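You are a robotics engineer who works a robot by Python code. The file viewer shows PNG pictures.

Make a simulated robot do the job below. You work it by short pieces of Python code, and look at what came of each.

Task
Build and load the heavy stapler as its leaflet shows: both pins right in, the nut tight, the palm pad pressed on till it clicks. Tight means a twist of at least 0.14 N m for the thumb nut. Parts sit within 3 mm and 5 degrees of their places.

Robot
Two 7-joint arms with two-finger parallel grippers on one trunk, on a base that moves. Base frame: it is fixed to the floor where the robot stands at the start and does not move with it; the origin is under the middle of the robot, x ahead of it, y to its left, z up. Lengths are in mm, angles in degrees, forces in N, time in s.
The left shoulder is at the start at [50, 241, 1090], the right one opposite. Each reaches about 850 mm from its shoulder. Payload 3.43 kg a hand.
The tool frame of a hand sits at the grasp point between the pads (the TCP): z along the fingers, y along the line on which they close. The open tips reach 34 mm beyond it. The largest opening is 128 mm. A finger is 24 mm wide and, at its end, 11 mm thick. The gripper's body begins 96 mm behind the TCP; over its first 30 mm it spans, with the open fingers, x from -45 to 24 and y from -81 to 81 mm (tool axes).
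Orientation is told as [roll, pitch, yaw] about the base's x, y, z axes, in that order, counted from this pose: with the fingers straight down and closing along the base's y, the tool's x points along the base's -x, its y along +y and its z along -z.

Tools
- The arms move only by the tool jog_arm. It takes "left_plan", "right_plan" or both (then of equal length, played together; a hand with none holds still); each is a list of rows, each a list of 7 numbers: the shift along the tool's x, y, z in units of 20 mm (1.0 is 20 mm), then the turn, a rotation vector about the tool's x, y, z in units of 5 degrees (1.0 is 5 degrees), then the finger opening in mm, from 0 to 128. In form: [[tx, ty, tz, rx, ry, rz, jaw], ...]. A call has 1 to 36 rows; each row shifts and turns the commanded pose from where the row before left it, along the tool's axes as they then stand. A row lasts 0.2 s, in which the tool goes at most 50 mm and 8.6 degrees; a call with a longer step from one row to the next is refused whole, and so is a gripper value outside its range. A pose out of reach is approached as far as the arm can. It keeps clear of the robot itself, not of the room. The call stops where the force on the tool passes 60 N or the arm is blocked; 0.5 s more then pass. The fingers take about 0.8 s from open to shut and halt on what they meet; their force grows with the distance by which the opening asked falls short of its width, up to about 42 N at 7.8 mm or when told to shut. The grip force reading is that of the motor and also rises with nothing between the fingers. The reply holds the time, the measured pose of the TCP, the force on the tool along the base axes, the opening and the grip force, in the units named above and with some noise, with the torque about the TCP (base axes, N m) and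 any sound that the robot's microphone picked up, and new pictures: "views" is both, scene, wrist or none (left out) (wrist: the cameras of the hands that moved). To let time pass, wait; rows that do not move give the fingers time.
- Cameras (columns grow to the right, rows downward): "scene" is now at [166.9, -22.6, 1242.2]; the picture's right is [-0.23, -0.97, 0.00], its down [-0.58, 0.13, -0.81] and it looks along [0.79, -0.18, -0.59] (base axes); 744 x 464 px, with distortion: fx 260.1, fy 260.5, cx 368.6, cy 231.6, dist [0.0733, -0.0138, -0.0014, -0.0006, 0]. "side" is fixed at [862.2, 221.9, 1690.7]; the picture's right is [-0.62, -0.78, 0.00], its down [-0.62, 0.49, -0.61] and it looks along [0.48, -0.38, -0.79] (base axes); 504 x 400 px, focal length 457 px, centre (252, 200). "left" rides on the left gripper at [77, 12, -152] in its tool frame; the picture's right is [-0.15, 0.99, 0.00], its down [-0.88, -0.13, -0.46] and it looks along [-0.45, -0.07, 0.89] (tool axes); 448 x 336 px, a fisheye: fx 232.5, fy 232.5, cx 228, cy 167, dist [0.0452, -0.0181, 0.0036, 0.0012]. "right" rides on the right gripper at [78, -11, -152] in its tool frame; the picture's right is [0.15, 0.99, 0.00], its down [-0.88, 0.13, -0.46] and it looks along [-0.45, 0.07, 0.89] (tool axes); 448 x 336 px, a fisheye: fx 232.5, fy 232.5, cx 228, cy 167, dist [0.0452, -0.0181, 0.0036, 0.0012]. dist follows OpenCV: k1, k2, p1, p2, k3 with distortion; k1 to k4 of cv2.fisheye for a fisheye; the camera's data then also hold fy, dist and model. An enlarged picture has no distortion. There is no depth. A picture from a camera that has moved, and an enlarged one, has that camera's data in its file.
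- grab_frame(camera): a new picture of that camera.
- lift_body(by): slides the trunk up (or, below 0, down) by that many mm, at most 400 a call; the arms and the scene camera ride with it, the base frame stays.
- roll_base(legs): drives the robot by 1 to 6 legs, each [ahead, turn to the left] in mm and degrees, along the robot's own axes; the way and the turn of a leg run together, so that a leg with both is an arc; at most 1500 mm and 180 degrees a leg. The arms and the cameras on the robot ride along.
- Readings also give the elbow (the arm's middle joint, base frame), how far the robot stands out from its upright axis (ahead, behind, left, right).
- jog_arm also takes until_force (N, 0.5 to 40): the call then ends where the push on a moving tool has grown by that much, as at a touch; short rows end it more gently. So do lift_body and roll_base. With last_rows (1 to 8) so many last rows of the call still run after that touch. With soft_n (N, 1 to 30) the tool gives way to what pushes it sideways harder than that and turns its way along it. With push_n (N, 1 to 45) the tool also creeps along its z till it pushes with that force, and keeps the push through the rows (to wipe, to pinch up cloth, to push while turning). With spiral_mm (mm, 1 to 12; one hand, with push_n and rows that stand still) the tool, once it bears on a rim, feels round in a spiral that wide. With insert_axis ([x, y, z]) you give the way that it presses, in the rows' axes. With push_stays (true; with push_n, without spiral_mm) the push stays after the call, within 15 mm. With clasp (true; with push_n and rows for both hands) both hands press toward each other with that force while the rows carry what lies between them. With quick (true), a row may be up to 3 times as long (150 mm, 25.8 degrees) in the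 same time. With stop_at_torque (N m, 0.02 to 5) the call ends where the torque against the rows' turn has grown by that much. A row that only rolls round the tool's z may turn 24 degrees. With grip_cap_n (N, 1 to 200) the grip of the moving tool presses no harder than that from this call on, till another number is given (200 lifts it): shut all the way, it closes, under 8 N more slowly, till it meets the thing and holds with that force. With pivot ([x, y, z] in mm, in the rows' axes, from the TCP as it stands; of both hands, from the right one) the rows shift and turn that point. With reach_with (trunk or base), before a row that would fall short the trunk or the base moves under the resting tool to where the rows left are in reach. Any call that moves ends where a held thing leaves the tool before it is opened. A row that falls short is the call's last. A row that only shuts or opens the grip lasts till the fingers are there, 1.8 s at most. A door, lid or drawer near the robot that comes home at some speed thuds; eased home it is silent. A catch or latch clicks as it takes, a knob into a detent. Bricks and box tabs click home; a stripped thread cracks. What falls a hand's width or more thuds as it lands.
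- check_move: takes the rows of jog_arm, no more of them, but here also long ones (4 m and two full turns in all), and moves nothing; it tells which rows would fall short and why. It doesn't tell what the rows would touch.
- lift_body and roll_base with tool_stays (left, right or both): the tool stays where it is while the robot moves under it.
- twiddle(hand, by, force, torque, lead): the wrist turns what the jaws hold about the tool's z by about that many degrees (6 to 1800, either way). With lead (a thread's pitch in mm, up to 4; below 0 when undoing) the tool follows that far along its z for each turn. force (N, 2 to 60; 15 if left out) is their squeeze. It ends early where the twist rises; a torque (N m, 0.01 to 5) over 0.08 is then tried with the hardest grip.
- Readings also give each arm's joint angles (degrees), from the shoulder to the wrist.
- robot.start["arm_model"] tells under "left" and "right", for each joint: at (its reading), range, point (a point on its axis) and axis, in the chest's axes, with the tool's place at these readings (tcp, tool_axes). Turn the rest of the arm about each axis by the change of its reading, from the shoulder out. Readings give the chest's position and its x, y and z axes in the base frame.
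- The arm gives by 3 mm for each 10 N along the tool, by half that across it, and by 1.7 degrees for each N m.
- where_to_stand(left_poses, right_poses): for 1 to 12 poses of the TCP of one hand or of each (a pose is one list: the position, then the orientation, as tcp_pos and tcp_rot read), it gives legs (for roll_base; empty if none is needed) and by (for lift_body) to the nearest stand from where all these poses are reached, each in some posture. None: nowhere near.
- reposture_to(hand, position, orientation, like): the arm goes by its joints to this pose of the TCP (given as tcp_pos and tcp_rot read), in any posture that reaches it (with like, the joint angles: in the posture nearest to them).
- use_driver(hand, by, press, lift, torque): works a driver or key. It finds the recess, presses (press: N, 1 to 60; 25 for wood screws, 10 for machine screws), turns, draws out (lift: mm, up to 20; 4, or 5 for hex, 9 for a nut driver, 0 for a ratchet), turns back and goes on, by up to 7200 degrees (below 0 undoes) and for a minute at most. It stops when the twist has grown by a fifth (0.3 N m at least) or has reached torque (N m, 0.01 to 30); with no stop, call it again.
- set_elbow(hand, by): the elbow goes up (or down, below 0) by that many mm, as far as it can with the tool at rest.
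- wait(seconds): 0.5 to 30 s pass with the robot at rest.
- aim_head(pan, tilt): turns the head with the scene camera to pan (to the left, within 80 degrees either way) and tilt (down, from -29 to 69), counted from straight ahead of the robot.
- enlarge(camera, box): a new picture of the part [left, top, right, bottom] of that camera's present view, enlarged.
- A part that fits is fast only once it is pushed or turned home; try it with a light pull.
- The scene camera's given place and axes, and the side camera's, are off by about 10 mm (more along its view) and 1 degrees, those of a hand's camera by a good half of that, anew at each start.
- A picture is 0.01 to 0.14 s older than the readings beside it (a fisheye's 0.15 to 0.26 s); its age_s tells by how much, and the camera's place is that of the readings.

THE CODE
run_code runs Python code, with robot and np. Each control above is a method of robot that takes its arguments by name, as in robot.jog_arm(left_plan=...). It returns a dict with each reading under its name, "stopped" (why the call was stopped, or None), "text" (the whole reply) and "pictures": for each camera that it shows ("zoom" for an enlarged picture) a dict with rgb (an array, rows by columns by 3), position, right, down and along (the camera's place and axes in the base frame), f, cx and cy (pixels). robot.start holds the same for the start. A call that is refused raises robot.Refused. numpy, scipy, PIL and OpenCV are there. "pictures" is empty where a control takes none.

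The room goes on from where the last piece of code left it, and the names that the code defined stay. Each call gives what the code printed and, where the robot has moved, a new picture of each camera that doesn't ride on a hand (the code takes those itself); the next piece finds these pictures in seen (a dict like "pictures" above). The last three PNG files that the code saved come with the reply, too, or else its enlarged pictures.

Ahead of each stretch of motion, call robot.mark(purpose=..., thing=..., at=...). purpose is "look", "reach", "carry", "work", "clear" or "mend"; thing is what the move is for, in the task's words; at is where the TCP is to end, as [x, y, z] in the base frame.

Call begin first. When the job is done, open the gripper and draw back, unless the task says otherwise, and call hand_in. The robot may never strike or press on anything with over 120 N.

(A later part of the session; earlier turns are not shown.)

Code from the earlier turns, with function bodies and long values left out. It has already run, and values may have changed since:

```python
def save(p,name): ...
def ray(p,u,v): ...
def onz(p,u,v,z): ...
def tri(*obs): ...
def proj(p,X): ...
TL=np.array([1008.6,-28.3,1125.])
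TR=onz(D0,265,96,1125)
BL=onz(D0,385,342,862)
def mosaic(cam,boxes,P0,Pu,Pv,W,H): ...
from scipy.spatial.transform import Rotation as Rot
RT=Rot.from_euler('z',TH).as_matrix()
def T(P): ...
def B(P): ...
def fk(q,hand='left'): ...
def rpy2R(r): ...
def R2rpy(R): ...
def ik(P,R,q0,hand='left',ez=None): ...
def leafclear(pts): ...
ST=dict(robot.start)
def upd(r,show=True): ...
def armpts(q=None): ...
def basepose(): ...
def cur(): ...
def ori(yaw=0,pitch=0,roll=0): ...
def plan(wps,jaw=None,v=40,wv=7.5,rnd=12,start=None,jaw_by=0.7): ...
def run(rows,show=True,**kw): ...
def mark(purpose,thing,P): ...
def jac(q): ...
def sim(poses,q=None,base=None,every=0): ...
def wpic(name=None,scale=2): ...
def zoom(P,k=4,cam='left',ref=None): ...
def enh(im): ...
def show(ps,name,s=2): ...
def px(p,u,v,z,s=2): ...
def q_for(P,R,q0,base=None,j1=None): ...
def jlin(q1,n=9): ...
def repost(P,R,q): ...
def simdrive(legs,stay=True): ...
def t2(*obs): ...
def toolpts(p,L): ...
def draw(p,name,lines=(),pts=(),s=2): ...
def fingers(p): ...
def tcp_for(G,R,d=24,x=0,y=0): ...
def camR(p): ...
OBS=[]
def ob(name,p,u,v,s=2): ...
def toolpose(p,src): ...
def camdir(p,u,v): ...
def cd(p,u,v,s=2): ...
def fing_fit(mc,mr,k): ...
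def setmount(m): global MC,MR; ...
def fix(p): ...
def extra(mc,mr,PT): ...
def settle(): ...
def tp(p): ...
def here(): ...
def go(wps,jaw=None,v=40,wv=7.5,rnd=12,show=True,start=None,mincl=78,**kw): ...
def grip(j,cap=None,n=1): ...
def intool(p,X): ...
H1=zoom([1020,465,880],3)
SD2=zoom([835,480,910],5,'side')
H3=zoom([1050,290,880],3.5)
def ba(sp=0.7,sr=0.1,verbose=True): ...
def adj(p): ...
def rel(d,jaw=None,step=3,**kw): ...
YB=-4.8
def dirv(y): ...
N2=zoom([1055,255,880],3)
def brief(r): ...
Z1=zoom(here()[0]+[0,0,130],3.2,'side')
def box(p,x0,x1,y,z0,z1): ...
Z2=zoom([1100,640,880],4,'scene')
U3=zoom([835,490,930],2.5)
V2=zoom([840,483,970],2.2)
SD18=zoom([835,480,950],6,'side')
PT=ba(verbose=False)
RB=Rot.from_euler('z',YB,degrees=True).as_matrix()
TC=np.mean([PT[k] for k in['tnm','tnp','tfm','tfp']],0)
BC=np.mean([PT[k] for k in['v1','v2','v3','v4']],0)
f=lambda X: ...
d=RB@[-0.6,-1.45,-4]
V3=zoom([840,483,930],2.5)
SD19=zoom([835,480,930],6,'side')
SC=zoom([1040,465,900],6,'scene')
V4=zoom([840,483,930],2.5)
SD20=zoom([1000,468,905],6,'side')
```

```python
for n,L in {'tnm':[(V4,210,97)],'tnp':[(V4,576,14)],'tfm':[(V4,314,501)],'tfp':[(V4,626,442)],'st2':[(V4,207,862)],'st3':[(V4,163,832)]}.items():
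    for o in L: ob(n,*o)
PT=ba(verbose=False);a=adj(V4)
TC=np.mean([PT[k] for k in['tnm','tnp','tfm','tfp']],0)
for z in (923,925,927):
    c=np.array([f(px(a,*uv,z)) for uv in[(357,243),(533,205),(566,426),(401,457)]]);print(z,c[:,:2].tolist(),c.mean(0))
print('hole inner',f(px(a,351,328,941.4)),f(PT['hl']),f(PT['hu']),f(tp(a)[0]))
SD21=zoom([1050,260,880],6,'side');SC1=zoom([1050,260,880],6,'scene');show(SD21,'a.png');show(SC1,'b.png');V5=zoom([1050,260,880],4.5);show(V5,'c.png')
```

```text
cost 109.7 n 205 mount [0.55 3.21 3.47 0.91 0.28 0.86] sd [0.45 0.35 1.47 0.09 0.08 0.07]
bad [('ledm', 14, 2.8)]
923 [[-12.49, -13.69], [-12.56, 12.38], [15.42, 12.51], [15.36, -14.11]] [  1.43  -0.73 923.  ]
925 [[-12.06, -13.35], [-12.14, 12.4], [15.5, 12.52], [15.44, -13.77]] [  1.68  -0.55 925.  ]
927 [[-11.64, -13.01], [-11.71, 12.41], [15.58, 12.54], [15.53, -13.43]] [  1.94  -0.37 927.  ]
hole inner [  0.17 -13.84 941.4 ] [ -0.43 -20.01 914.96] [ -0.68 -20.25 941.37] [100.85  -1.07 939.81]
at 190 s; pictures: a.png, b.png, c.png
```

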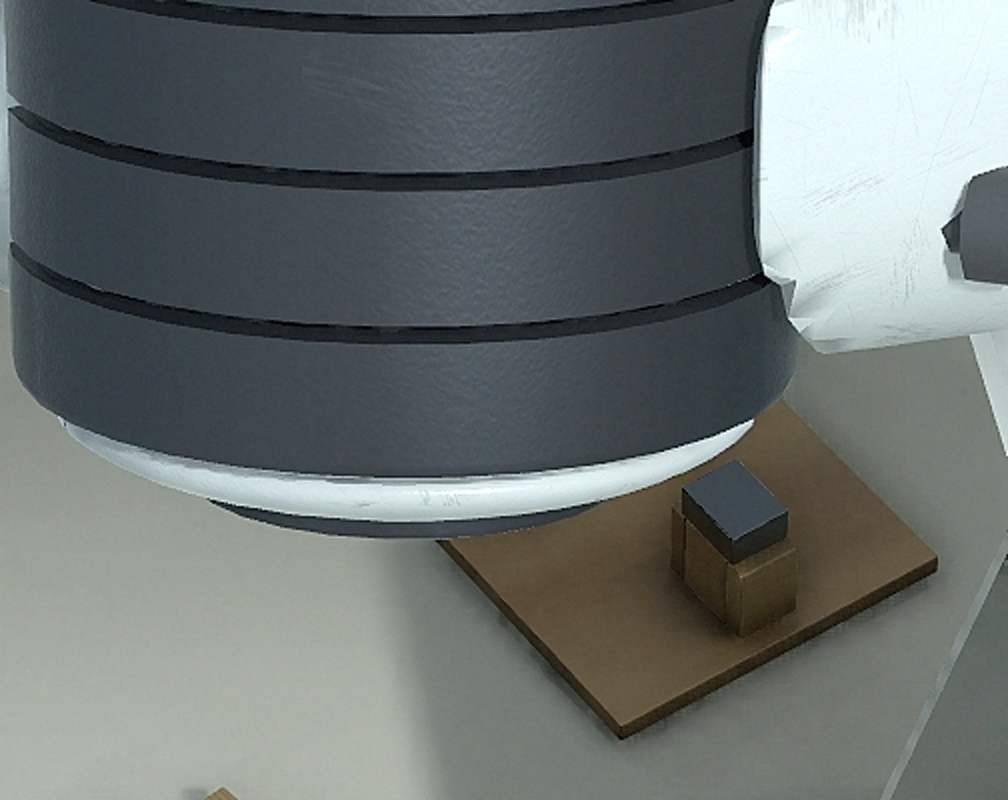

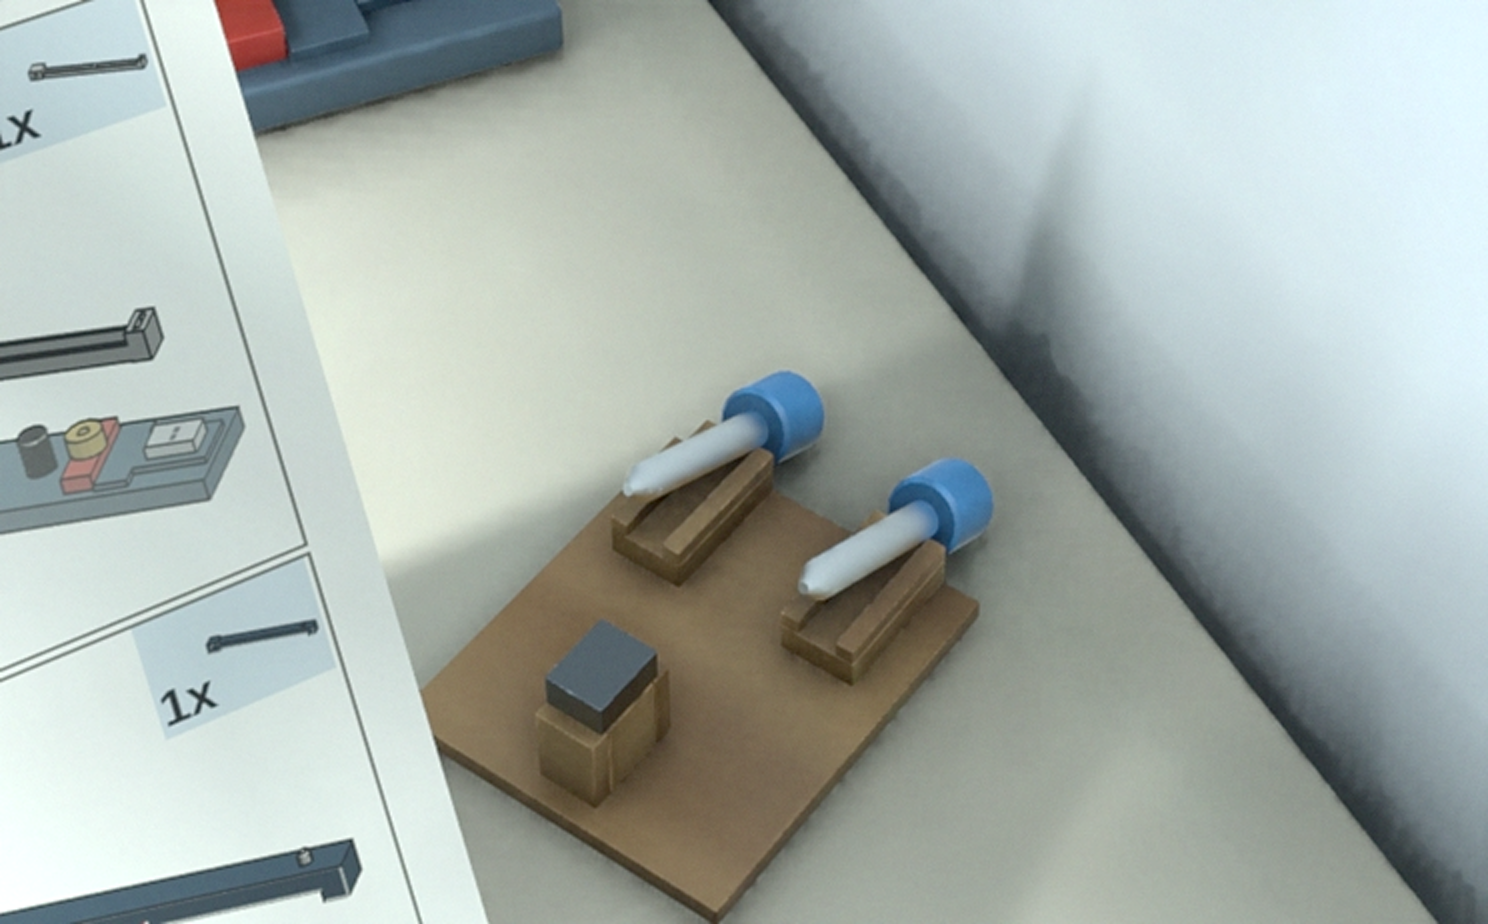

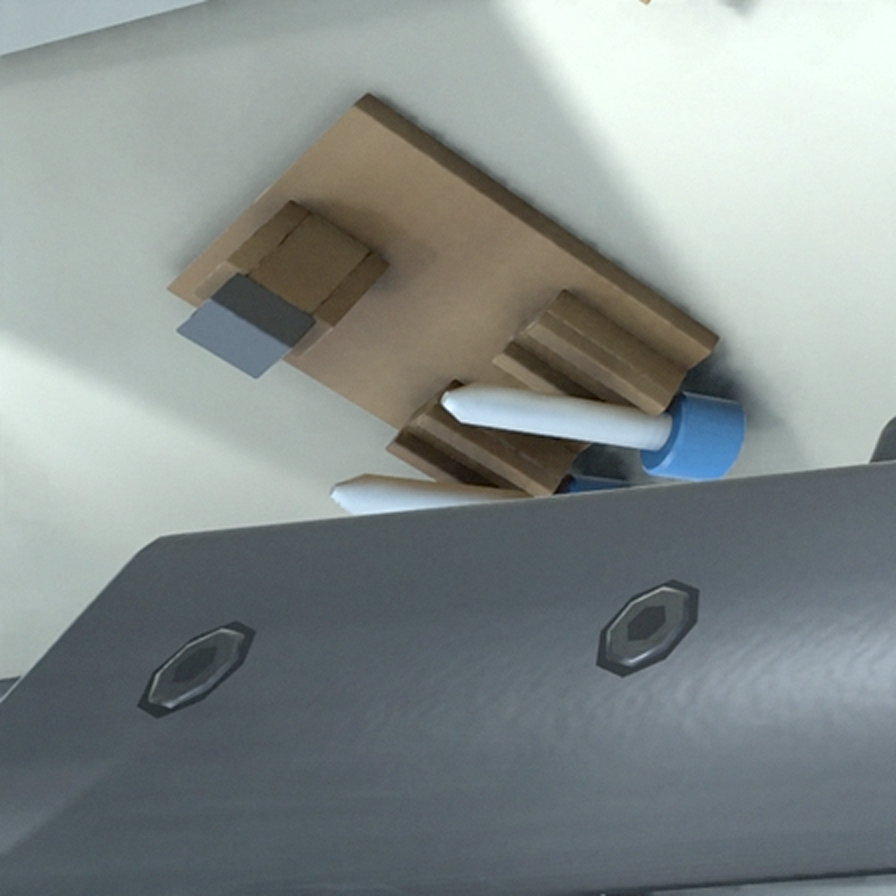

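```python
r=run(rel(RB@[-2.0,0.5,0.2],step=0.5)+[[0,0,0,0,0,0,0]]*2)
V6=zoom([840,483,930],2.5);print(tp(V6)[0]);show([V4,V6],'b.png')
```

```text
t 191.2 stop None | P [937.98 473.01 938.6 ] rpy [ 0.1 -0.  -4.9] F [ 0.98 -0.71  2.1 ] M [-0.06  0.   -0.01] open 19.4 33.4 
   q [24.2, 103.7, -52.0, 78.4, 109.0, -66.7, -35.7] elbow [ 709.3   313.06 1288.2 ] cl 142
   >> left_mean force: [1.47, -0.96, 2.49]
   >> right_mean force: [0.09, -0.03, -0.01]
   >> left joints allow a turn about the tool's z of: [130.0, -230.0]
[936.93 473.53 940.14]
at 191 s; pictures: scene, side, b.png
```

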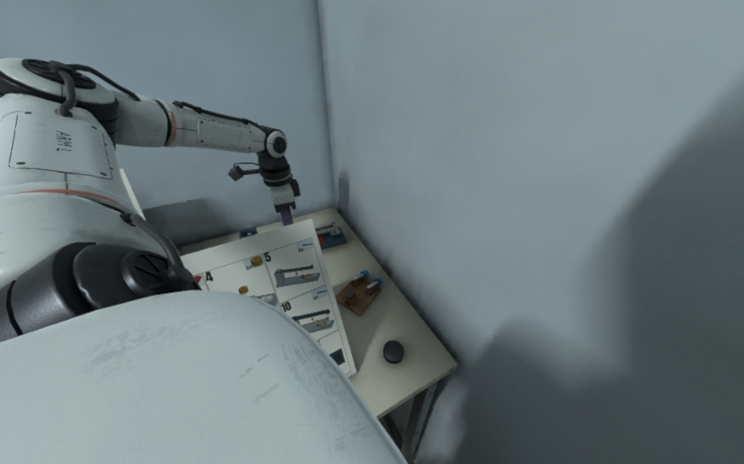

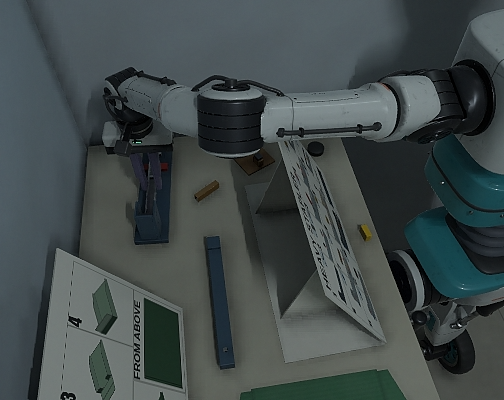

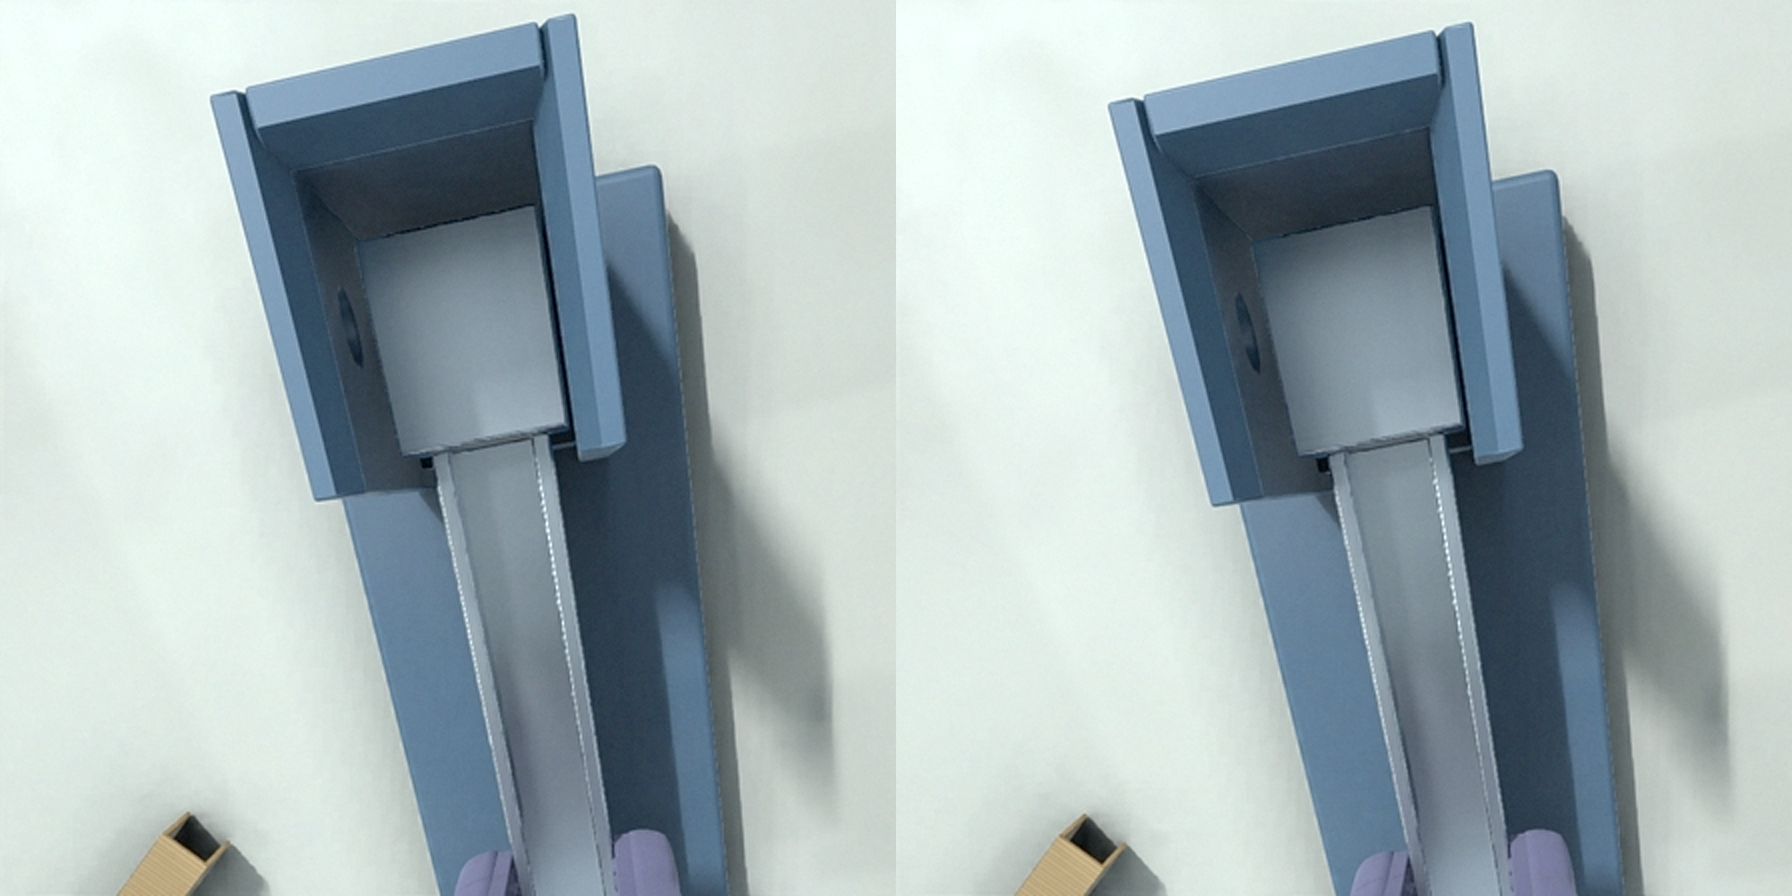

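```python
r=run(rel(RB@[-1.6,0,0.9],step=0.6)+[[0,0,0,0,0,0,0]]*2)
V7=zoom([840,483,930],2.5);print(tp(V7)[0]);show([V6,V7],'b.png')
```

```text
t 192.5 stop None | P [937.9  472.96 938.7 ] rpy [ 0.2 -0.1 -4.9] F [ 3.93 -0.65  0.  ] M [-0.03  0.05  0.02] open 19.4 32.7 
   q [24.2, 103.8, -52.1, 78.4, 109.1, -66.7, -35.8] elbow [ 710.53  315.14 1286.4 ] cl 142
   >> left_mean force: [3.06, -3.37, 0.62]
   >> right_mean force: [0.27, -0.28, -0.1]
   >> left joints allow a turn about the tool's z of: [130.0, -230.0]
[936.86 473.53 940.17]
at 193 s; pictures: scene, side, b.png
```

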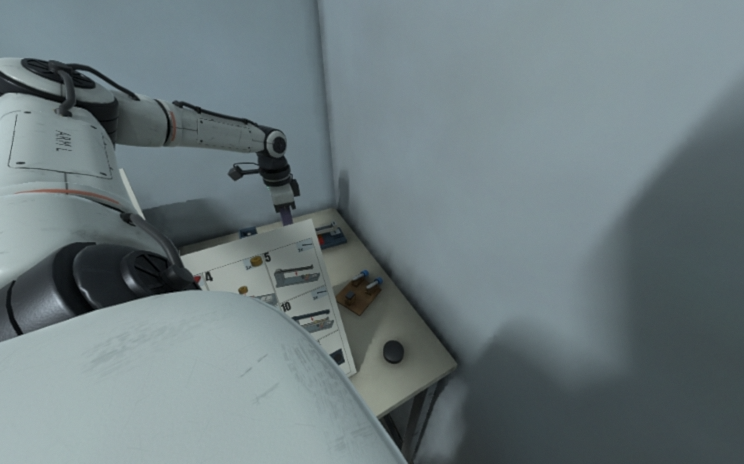

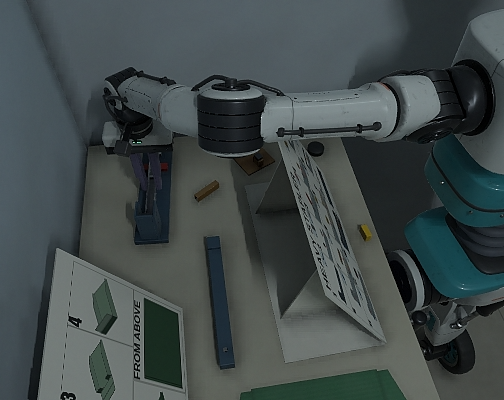

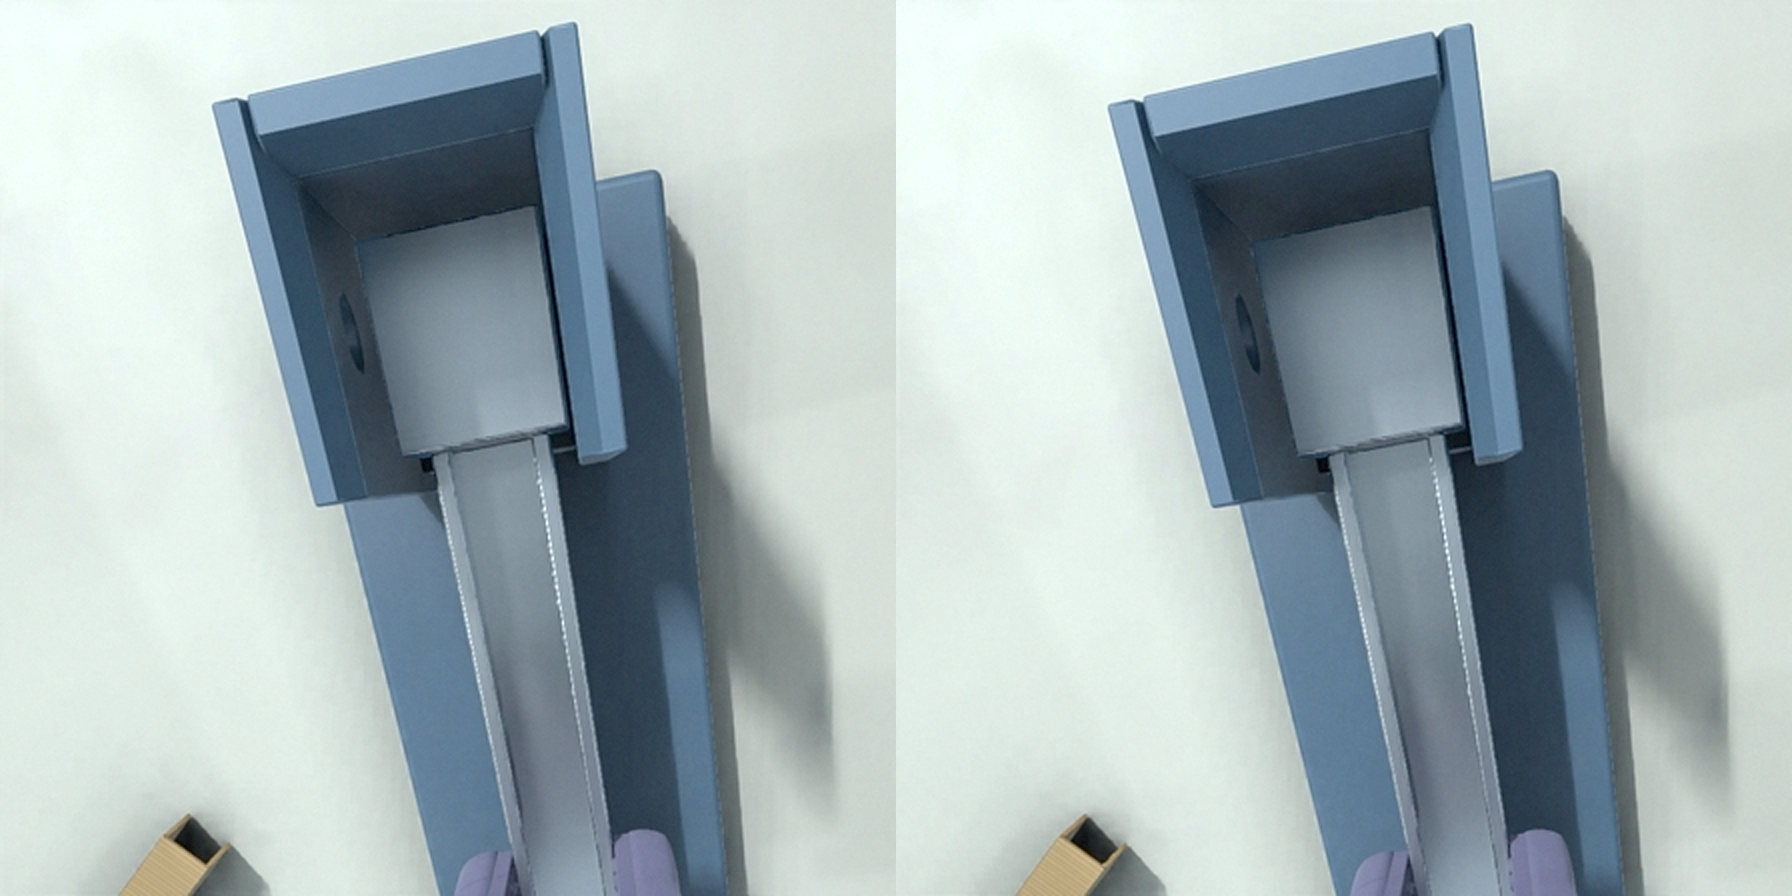

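```python
mark('clear','magazine',[945,465,985])
grip(36)
for n,L in {'pA':[(SC1,627,491),(V5,443,400)],'pB':[(SC1,804,587),(V5,331,494)],'d1':[(SC1,546,680),(SD21,732,541),(V5,213,298)],'d2':[(SC1,605,620),(SD21,682,489),(V5,293,349)],'d3':[(SC1,657,652),(SD21,737,460),(V5,257,378)],'d4':[(SC1,602,713),(SD21,788,512),(V5,177,329)],
 'hc1':[(SC1,715,909),(SD21,938,558),(V5,166,289)],'hc2':[(SD21,621,727),(V5,355,104)],'r1':[(SC1,284,20)]}.items():
    for o in L: ob(n,*o)
ob('anvP',Z2,606,517,1.5);ob('tnp',Z2,37,507,1.5);ob('tfp',Z2,135,485,1.5)
PT=ba(verbose=False)
for k in ['pA','pB','d1','d2','d3','d4','hc1','hc2']: print(k,PT[k])
def t3(*obs): return t2(*[(adj(p),u,v) for p,u,v in obs])
JA,e=t3((SC1,753,428),(N2,661,473),(H3,519,486),(V5,662,434));print(JA,e)
JB,e=t3((SC1,921,519),(N2,532,593),(H3,420,562));print(JB,e)
def ang(d): return round(np.degrees(np.arctan2(d[1],d[0])),1),round(np.degrees(np.arcsin(d[2]/np.linalg.norm(d))),1),round(np.linalg.norm(d),1)
print(ang(PT['pA']-JA),ang(PT['pB']-JB))
def circ(c,ax,r):
    ax=ax/np.linalg.norm(ax);e1=np.cross(ax,[0.01,0.02,1]);e1/=np.linalg.norm(e1);e2=np.cross(ax,e1);t=np.linspace(0,2*np.pi,33)[:,None]
    return c+r*(np.cos(t)*e1+np.sin(t)*e2)
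def pinlines(J,tip,rh=8.5,lh=14,rs=3.9):
    ax=(tip-J)/np.linalg.norm(tip-J);return [circ(J,ax,rh),circ(J-lh*ax,ax,rh),circ(J,ax,rs),circ(tip-6*ax,ax,rs),np.array([J,tip])]
Ls=pinlines(JA,PT['pA'])+pinlines(JB,PT['pB'])
draw(adj(SC1),'a.png',Ls);draw(adj(N2),'b.png',Ls);draw(adj(V5),'c.png',Ls)
```

```text
t 193.8 stop None | P [937.12 474.13 939.8 ] rpy [ 0.3 -0.1 -4.9] F [ 0.18 -0.93  0.4 ] M [-0.   -0.01  0.  ] open 35.5 0.0 
   q [24.2, 103.8, -52.1, 78.5, 109.0, -66.6, -35.8] elbow [ 705.32  313.8  1287.1 ] cl 142
   >> left_mean force: [0.58, -0.62, -0.2]
   >> right_mean force: [0.13, -0.04, 0.06]
   >> left joints allow a turn about the tool's z of: [130.0, -230.0]
cost 159.5 n 230 mount [0.45 3.14 3.65 0.89 0.3  0.88] sd [0.45 0.34 1.46 0.09 0.08 0.07]
bad [('d2', 12, 2.5), ('pA', 20, 3.3), ('r1', 20, 3.1), ('tnp', 20, 2.7)]
pA [1026.82  259.42  896.78]
pB [1046.4   220.21  896.92]
d1 [992.71 225.96 893.85]
d2 [1008.42  233.65  893.9 ]
d3 [1014.28  221.56  894.11]
d4 [998.53 213.75 893.86]
hc1 [1005.89  181.04  867.33]
hc2 [971.08 251.85 866.37]
[1065.18  278.17  877.14] [0.3, 0.3, 0.4, 0.4]
[1084.27  238.87  876.77] [0.1, 0.1, 0.2]
(np.float64(-153.9), np.float64(24.7), np.float64(47.0)) (np.float64(-153.8), np.float64(25.5), np.float64(46.8))
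at 194 s; pictures: scene, side, a.png, b.png, c.png
```

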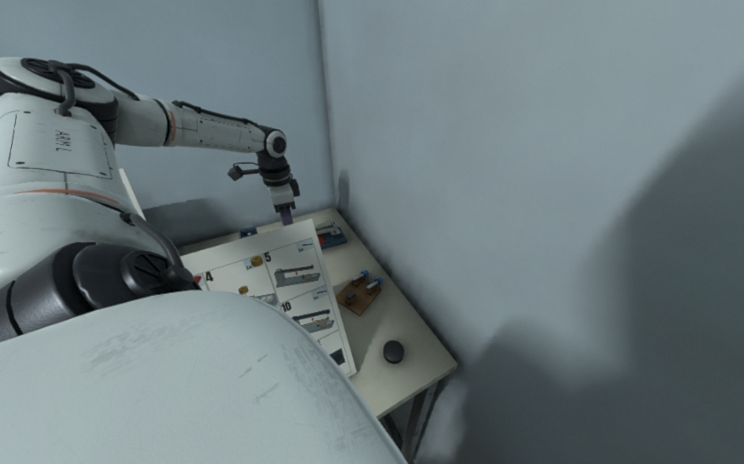

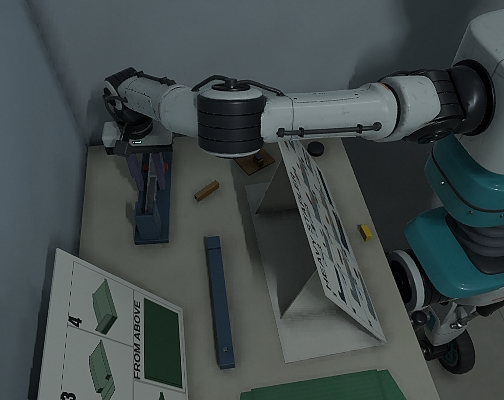

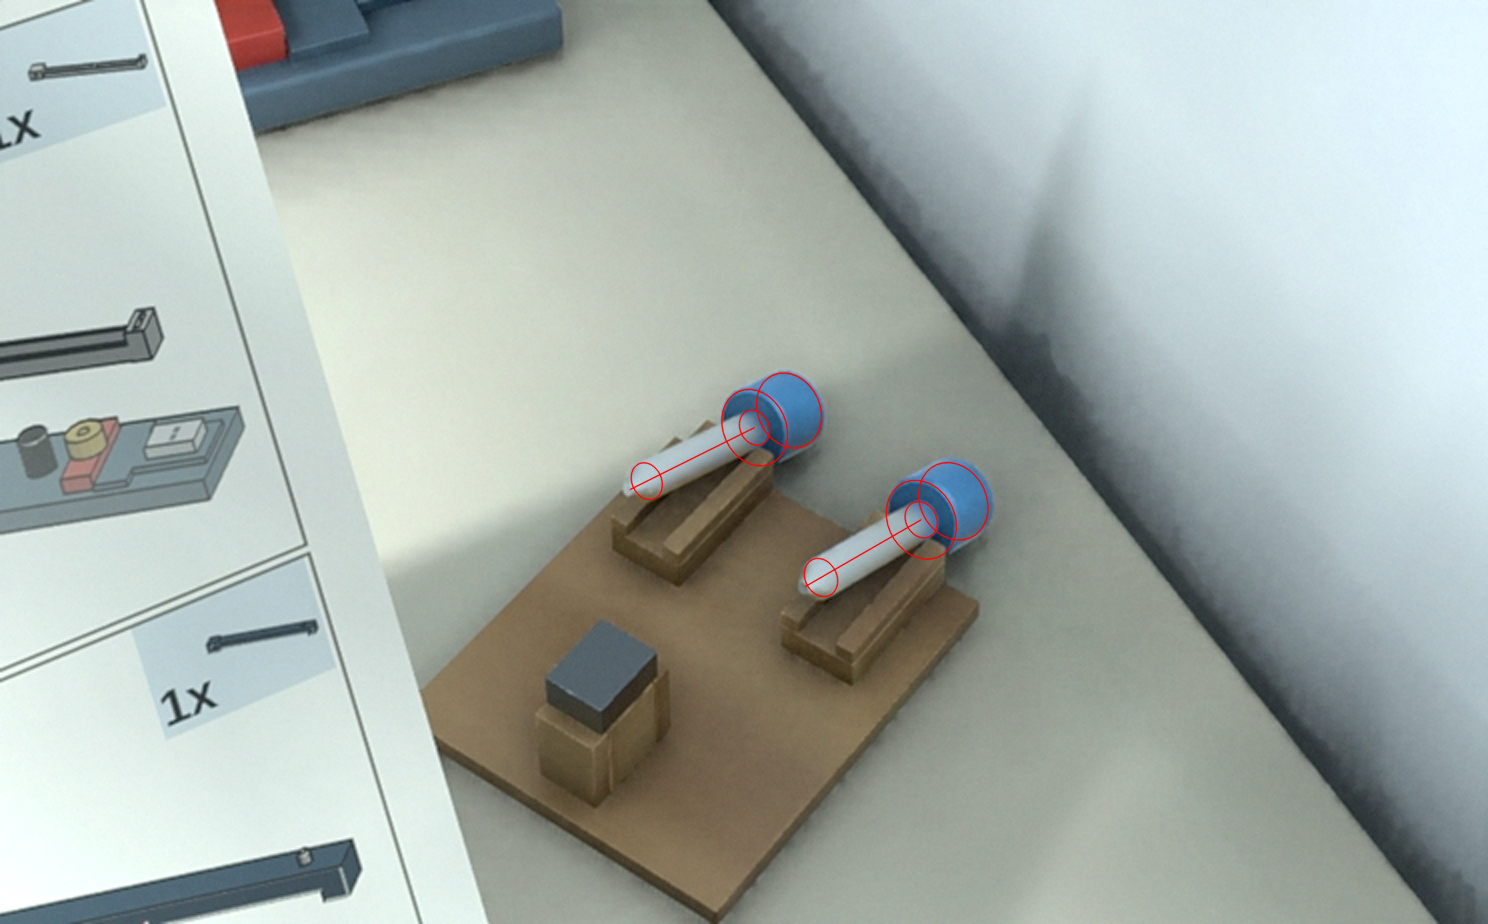

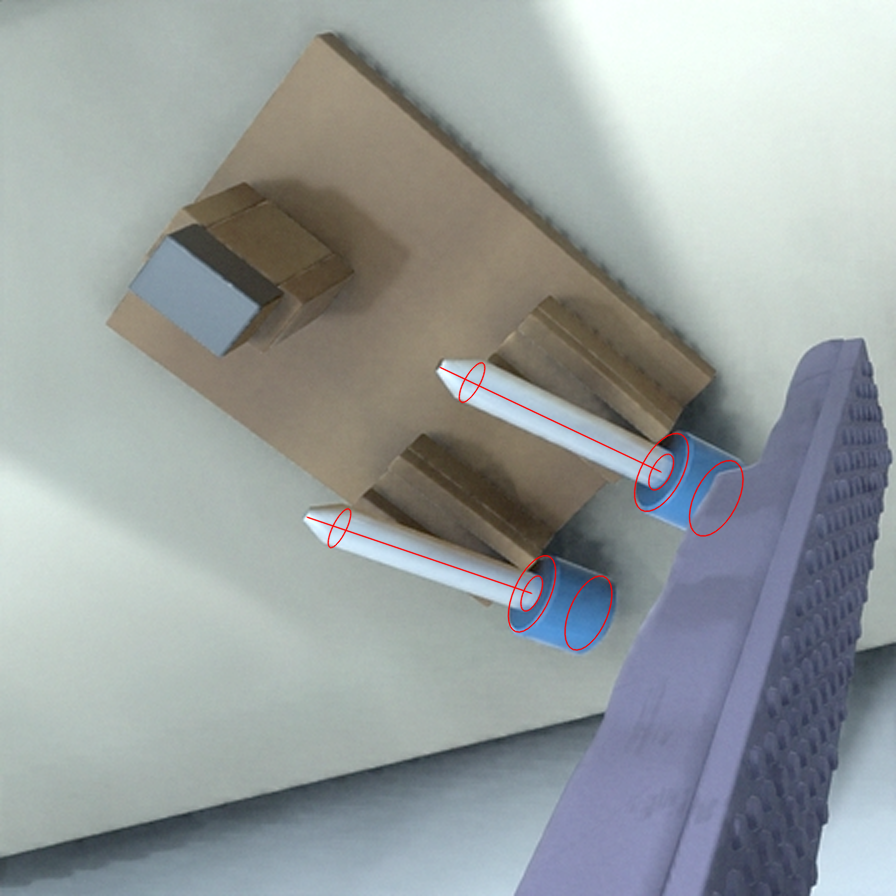

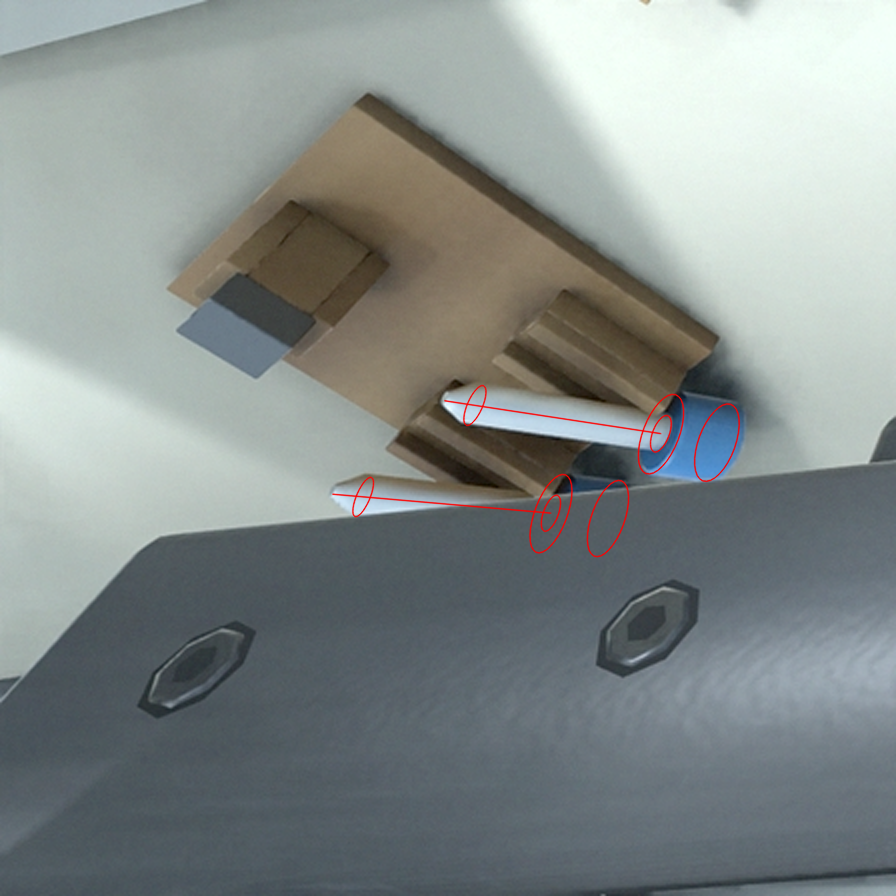

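```python
a=adj(N2);print('table edge',px(a,0,856,860),px(a,600,715,860),px(adj(H1),890,737,860))
s=adj(Z2);d=adj(Z1)
# room corner: a vertical line seen from the head and from the side camera
o1,r1=ray(s,(598+.5)/1.5-.5,(200+.5)/1.5-.5);o2,r2=ray(d,75/2,425/2);t=np.linalg.solve(np.c_[r1[:2],-r2[:2]],(o2-o1)[:2]);print('corner',T(o1+t[0]*r1))
axA=(PT['pA']-JA)/np.linalg.norm(PT['pA']-JA)
PA=JA+14.5*dirv(26);PA[2]=898;print(PA)
for j1 in(-20,-35,-50):
    for P,R in[(PA,ori(26)),(JB+14.5*dirv(26)+[0,0,21],ori(26,-8)),([1003.5,223.7,919],ori(26,8))]:
        q,e=q_for(P,R,[j1,105,0,100,100,-60,40],j1=j1);pts=armpts(q);print(j1,q.round(),round(e,1),pts[3].round(),round(leafclear(pts)))
rows,poses=plan([([950,460,990],ori(-4)),([1050,320,975],ori(22)),(PA+[0,0,42],ori(26))],start=here());sim(poses,every=2)
```

```text
table edge [1127.82   49.34  860.  ] [1130.27  226.73  860.  ] [1132.76  561.85  860.  ]
corner [1144.9   648.36  964.73]
[1078.21  284.53  898.  ]
-20 [-45. 128.   0.  97. 122. -41.  27.] 0.3 [ 877.  272. 1352.] 124
-20 [-44. 132.   0. 107. 106. -31.  49.] 0.3 [ 888.  259. 1367.] 109
-20 [-30. 114.  -0. 113. 106. -59.  42.] 0.2 [ 805.  303. 1331.] 86
-35 [-45. 128.   0.  97. 123. -41.  27.] 0.1 [ 877.  272. 1352.] 124
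-35 [-44. 132.   0. 107. 107. -31.  49.] 0.1 [ 888.  258. 1367.] 109
-35 [-35. 102.  13. 113.  97. -71.  45.] 0.0 [ 776.  319. 1276.] 75
-50 [-50. 113.  19.  97. 103. -56.  35.] 0.0 [ 833.  306. 1298.] 110
-50 [-50. 114.  20. 107.  89. -50.  53.] 0.0 [ 836.  305. 1301.] 89
-50 [-50.  96.  32. 113.  93. -77.  46.] 0.0 [ 765.  323. 1246.] 70
0 [940. 469. 956.] [ 24. 104. -49.  79. 108. -69. -34.] err 0.0 el [ 703.  313. 1292.] cl 144 min 144
2 [972. 430. 987.] [ 24. 104. -41.  87. 104. -75. -18.] err 0.0 el [ 704.  313. 1295.] cl 146 min 144
4 [1016.  367.  980.] [ 21.  96. -30.  95.  95. -81.   8.] err 0.0 el [ 723.  320. 1260.] cl 125 min 125
6 [1059.  308.  963.] [ 25.  80. -23.  99.  81. -94.  29.] err 0.0 el [ 759.  319. 1181.] cl 72 min 72
8 [1078.  285.  940.] [ 28.  73. -25.  99.  75. -96.  35.] err 0.0 el [ 780.  311. 1150.] cl 49 min 49
at 194 s; pictures: none, as the robot has not moved
```

```python
r=go([([945,465,1000],ori(-3))],v=30)
HB=np.array([[x,y,z] for x in(-24,24) for y in(-67,67) for z in(-96,-135)]+[[-47,y,z] for y in(-22,22) for z in(-105,-145)]+[[x,y,z] for x in(70,108) for y in(-6,30) for z in(-145,-180)]+[[x,y,34] for x in(-12,12) for y in(-30,30)]+[[45*np.cos(t),45*np.sin(t),z] for t in np.arange(0,6.28,.5) for z in(-160,-200,-236,-265)],float)
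def leafdist(S):
    a,b,c=T(TL),T(TR),T(BL);e1=(b-a);e2=(c-a)
    s=np.clip((S-a)@e1/(e1@e1),0,1);t=np.clip((S-a)@e2/(e2@e2),0,1)
    return np.linalg.norm(S-(a+s[:,None]*e1+t[:,None]*e2),axis=1).min()
def handinfo(P,R):
    S=P+HB@R.T;return 'umax %.0f wmax %.0f zmin %.0f leaf %.0f'%(S[:,0].max(),S[:,1].max(),S[:,2].min(),leafdist(S))
def jlin(q1,n=9,q0=None):
    q0=np.array(ST['left_joint angles']) if q0 is None else q0
    for t in np.linspace(0,1,n):
        q=q0+t*(q1-q0);p,r,_=fk(q);A=np.array(ST['chest axes']);pts=armpts(q);P=T(p@A+ST['chest position']);R=RT.T@A.T@r
        print(P.round(),R2rpy(R).round(),pts[3].round(),round(leafclear(pts)),handinfo(P,R))
Pp=PA+[-4,0,50]
q1,e=q_for(Pp,ori(26),[-45,115,10,100,100,-60,40],j1=-45);print(q1,e);jlin(q1)
settle();X1=zoom([900,478,920],2);show(X1,'a.png');SD22=zoom([1000,468,905],5,'side');show(SD22,'b.png')
```

```text
t 195.0 stop None | P [944.48 466.   999.2 ] rpy [ 0.   0.1 -2.9] F [0.22 0.01 0.3 ] M [ 0.01  0.02 -0.01] open 35.5 0.1 
   q [25.6, 107.3, -45.3, 80.3, 109.1, -75.1, -32.0] elbow [ 701.78  307.66 1307.4 ] cl 153
   >> left joints allow a turn about the tool's z of: [140.0, -230.0]
[-45.   104.95  27.74  99.58  97.85 -70.49  36.44] 6.436515628786195e-05
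[ 945.  467. 1000.] [-0.  0. -3.] [ 700.  309. 1307.] 153 umax 994 wmax 535 zmin 966 leaf 179
[ 968.  452. 1000.] [1. 1. 0.] [ 714.  310. 1311.] 155 umax 1017 wmax 517 zmin 966 leaf 160
[990. 434. 998.] [2. 1. 4.] [ 728.  311. 1312.] 155 umax 1041 wmax 499 zmin 963 leaf 143
[1011.  414.  993.] [3. 1. 7.] [ 742.  312. 1312.] 155 umax 1063 wmax 478 zmin 957 leaf 130
[1029.  391.  985.] [ 3.  1. 10.] [ 755.  313. 1309.] 153 umax 1083 wmax 456 zmin 950 leaf 122
[1046.  366.  977.] [ 3.  1. 14.] [ 767.  314. 1304.] 151 umax 1100 wmax 432 zmin 941 leaf 105
[1060.  339.  967.] [ 2.  0. 18.] [ 778.  315. 1298.] 147 umax 1113 wmax 407 zmin 932 leaf 77
[1071.  312.  957.] [ 1.  0. 22.] [ 788.  316. 1290.] 139 umax 1124 wmax 381 zmin 922 leaf 54
[1079.  284.  947.] [-0.  0. 26.] [ 797.  317. 1280.] 124 umax 1131 wmax 355 zmin 913 leaf 48
at 195 s; pictures: scene, side, a.png, b.png
```

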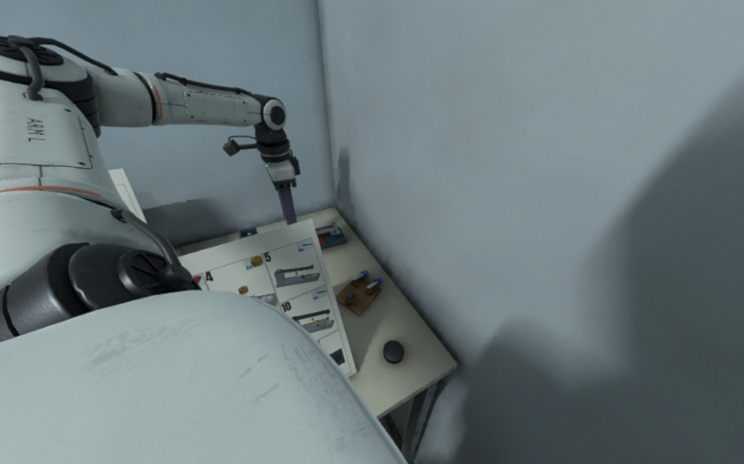

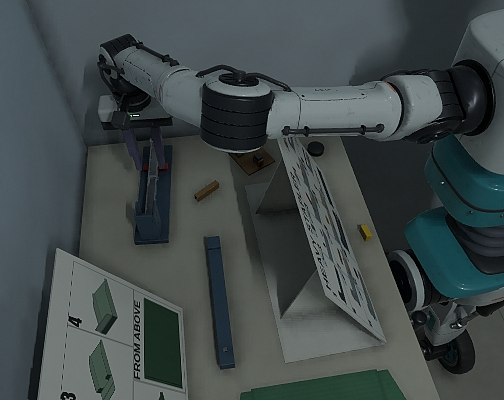

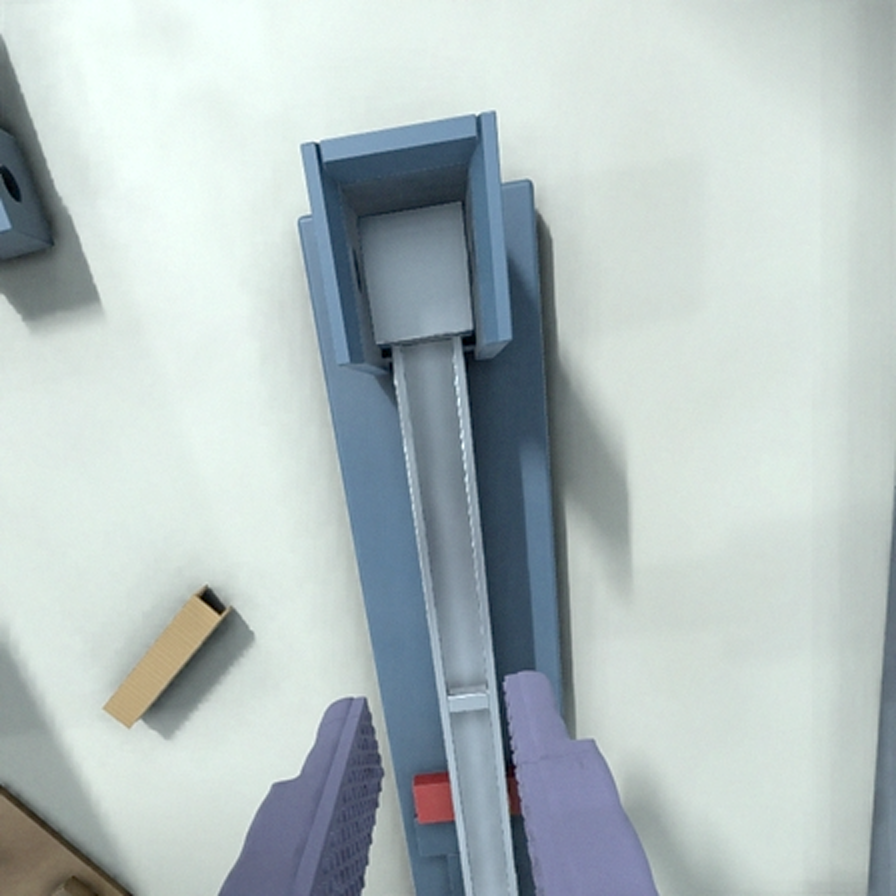

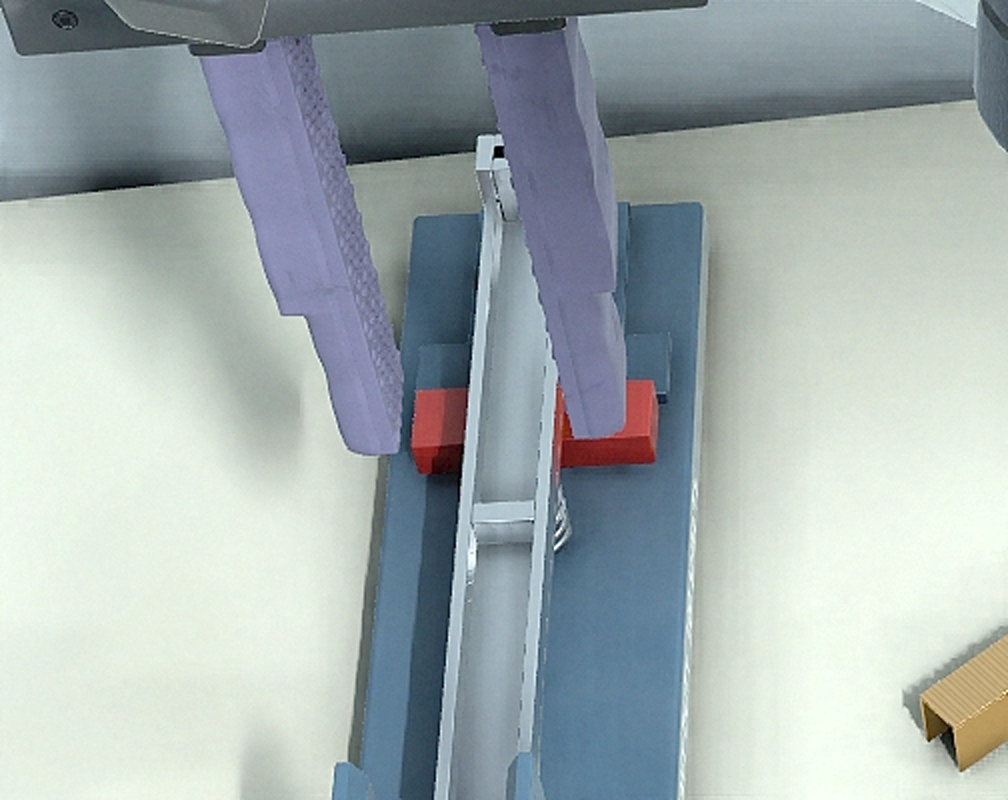

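```python
mark('reach','first pin',PA)
r=repost(Pp,ori(26),q1)
settle();Y1=zoom([1060,265,880],2.8);draw(fix(Y1),'a.png',fingers(fix(Y1))+Ls);print(tp(Y1)[0])
```

```text
t 198.3 stop None | P [1074.03  285.14  947.5 ] rpy [ 0.1  0.  25.7] F [ 0.41 -0.11  0.4 ] M [-0.    0.02  0.03] open 35.5 0.0 
   q [-42.3, 104.3, 25.4, 100.5, 97.5, -70.9, 36.5] elbow [ 791.36  316.87 1279.8 ] cl 125
[1074.45  284.24  947.91]
at 199 s; pictures: scene, side, a.png
```

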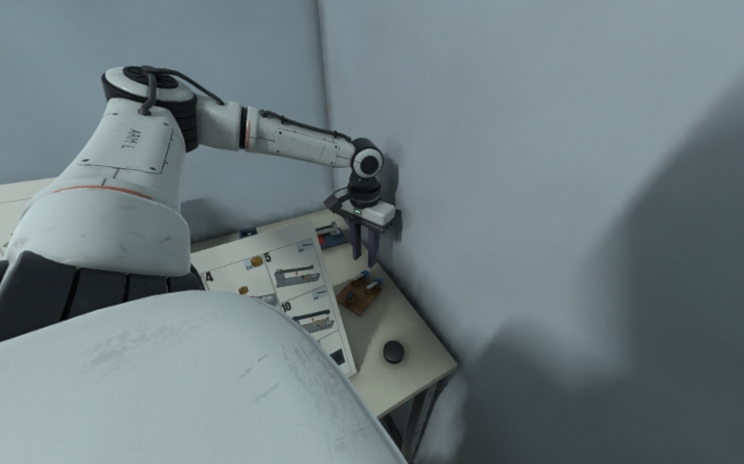

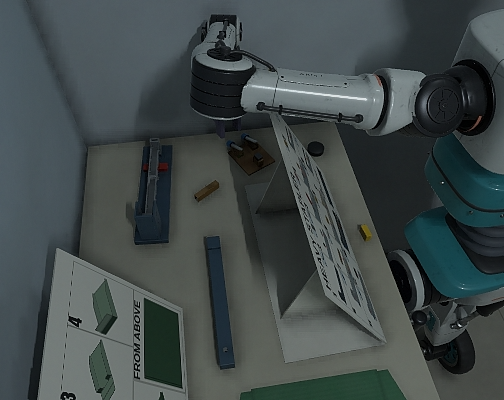

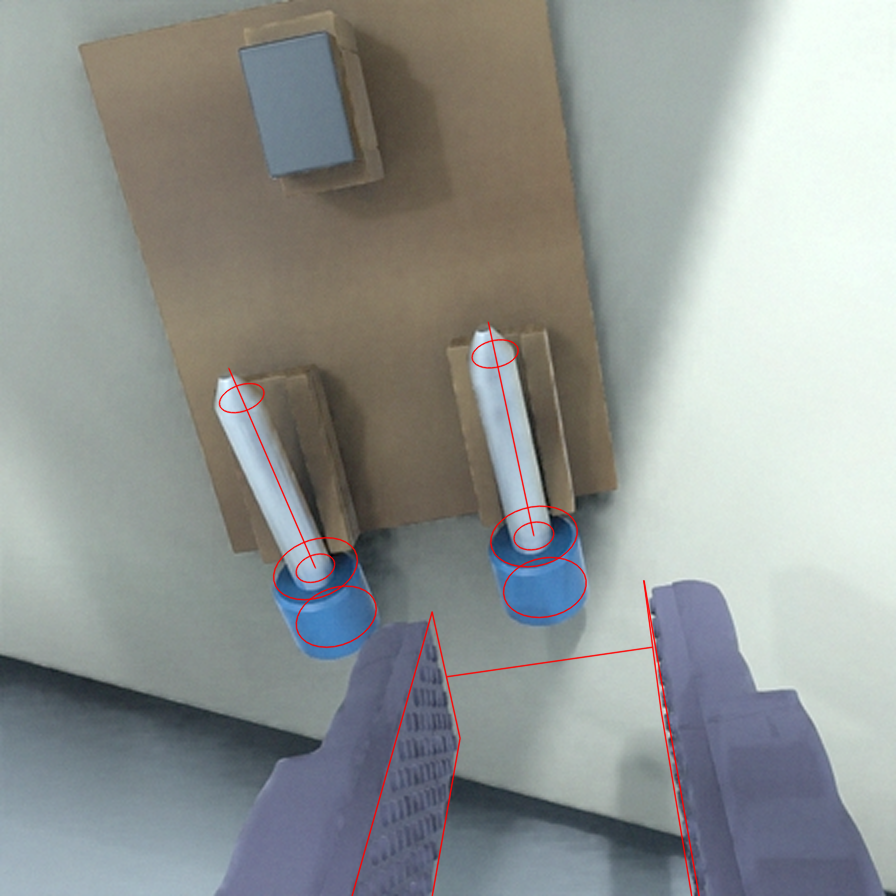

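```python
for n,u,v in [('pA',483,327),('pB',223,375),('d1',327,32),('d2',356,162),('d3',272,178),('d4',238,50),('hc1',79,46)]: ob(n,Y1,u,v)
PT=ba(verbose=False)
JA,e=t3((SC1,753,428),(N2,661,473),(H3,519,486),(V5,662,434),(Y1,531,541));print(JA,e,ang(PT['pA']-JA))
JB,e=t3((SC1,921,519),(N2,532,593),(H3,420,562),(Y1,314,577));print(JB,e,ang(PT['pB']-JB))
PA=JA+14*dirv(26);PA[2]=898.5;print(PA,tp(adj(Y1))[0],handinfo(PA,ori(26)))
r=go([(PA+[0,0,24],ori(26))],jaw=30,v=20,start=tp(adj(Y1)))
r=run(rel([0,0,-24],step=4),until_force=5)
settle();Y2=zoom([1060,275,880],3.5);draw(fix(Y2),'a.png',fingers(fix(Y2)));SC2=zoom([1060,270,890],6,'scene');show(SC2,'b.png',1.5)
```

```text
cost 176.6 n 237 mount [0.45 3.04 3.54 0.85 0.31 0.87] sd [0.44 0.33 1.45 0.09 0.08 0.07]
bad [('pA', 12, 2.7), ('pA', 7, 2.8), ('d2', 12, 2.8), ('ledm', 14, 2.5), ('pA', 20, 2.5), ('r1', 20, 3.1), ('tnp', 20, 2.9)]
[1065.54  278.25  876.79] [0.3, 0.4, 0.4, 0.4, 0.3] (np.float64(-153.8), np.float64(24.5), np.float64(47.1))
[1084.86  238.96  876.34] [0.2, 0.0, 0.4, 0.5] (np.float64(-153.4), np.float64(25.2), np.float64(47.0))
[1078.12  284.38  898.5 ] [1073.29  284.54  948.4 ] umax 1130 wmax 355 zmin 864 leaf 54
t 199.9 stop None | P [1079.87  282.94  921.3 ] rpy [-0.3 -0.2 26.2] F [ 0.67  0.03 -0.2 ] M [-0.    0.01  0.03] open 29.5 0.1 
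   q [-47.8, 106.9, 25.1, 98.8, 98.5, -64.6, 36.7] elbow [ 809.97  316.48 1278.6 ] cl 115
   >> left joints allow a turn about the tool's z of: [210.0, -170.0]
t 201.6 stop None | P [1078.61  283.95  898.5 ] rpy [-0.3 -0.2 26.2] F [-0.09 -0.86 -0.1 ] M [ 0.01 -0.   -0.02] open 29.5 0.0 
   q [-52.3, 108.6, 24.8, 97.4, 98.8, -60.0, 36.6] elbow [ 816.01  313.11 1280.9 ] cl 106
   >> left joints allow a turn about the tool's z of: [210.0, -170.0]
at 202 s; pictures: scene, side, a.png, b.png
```

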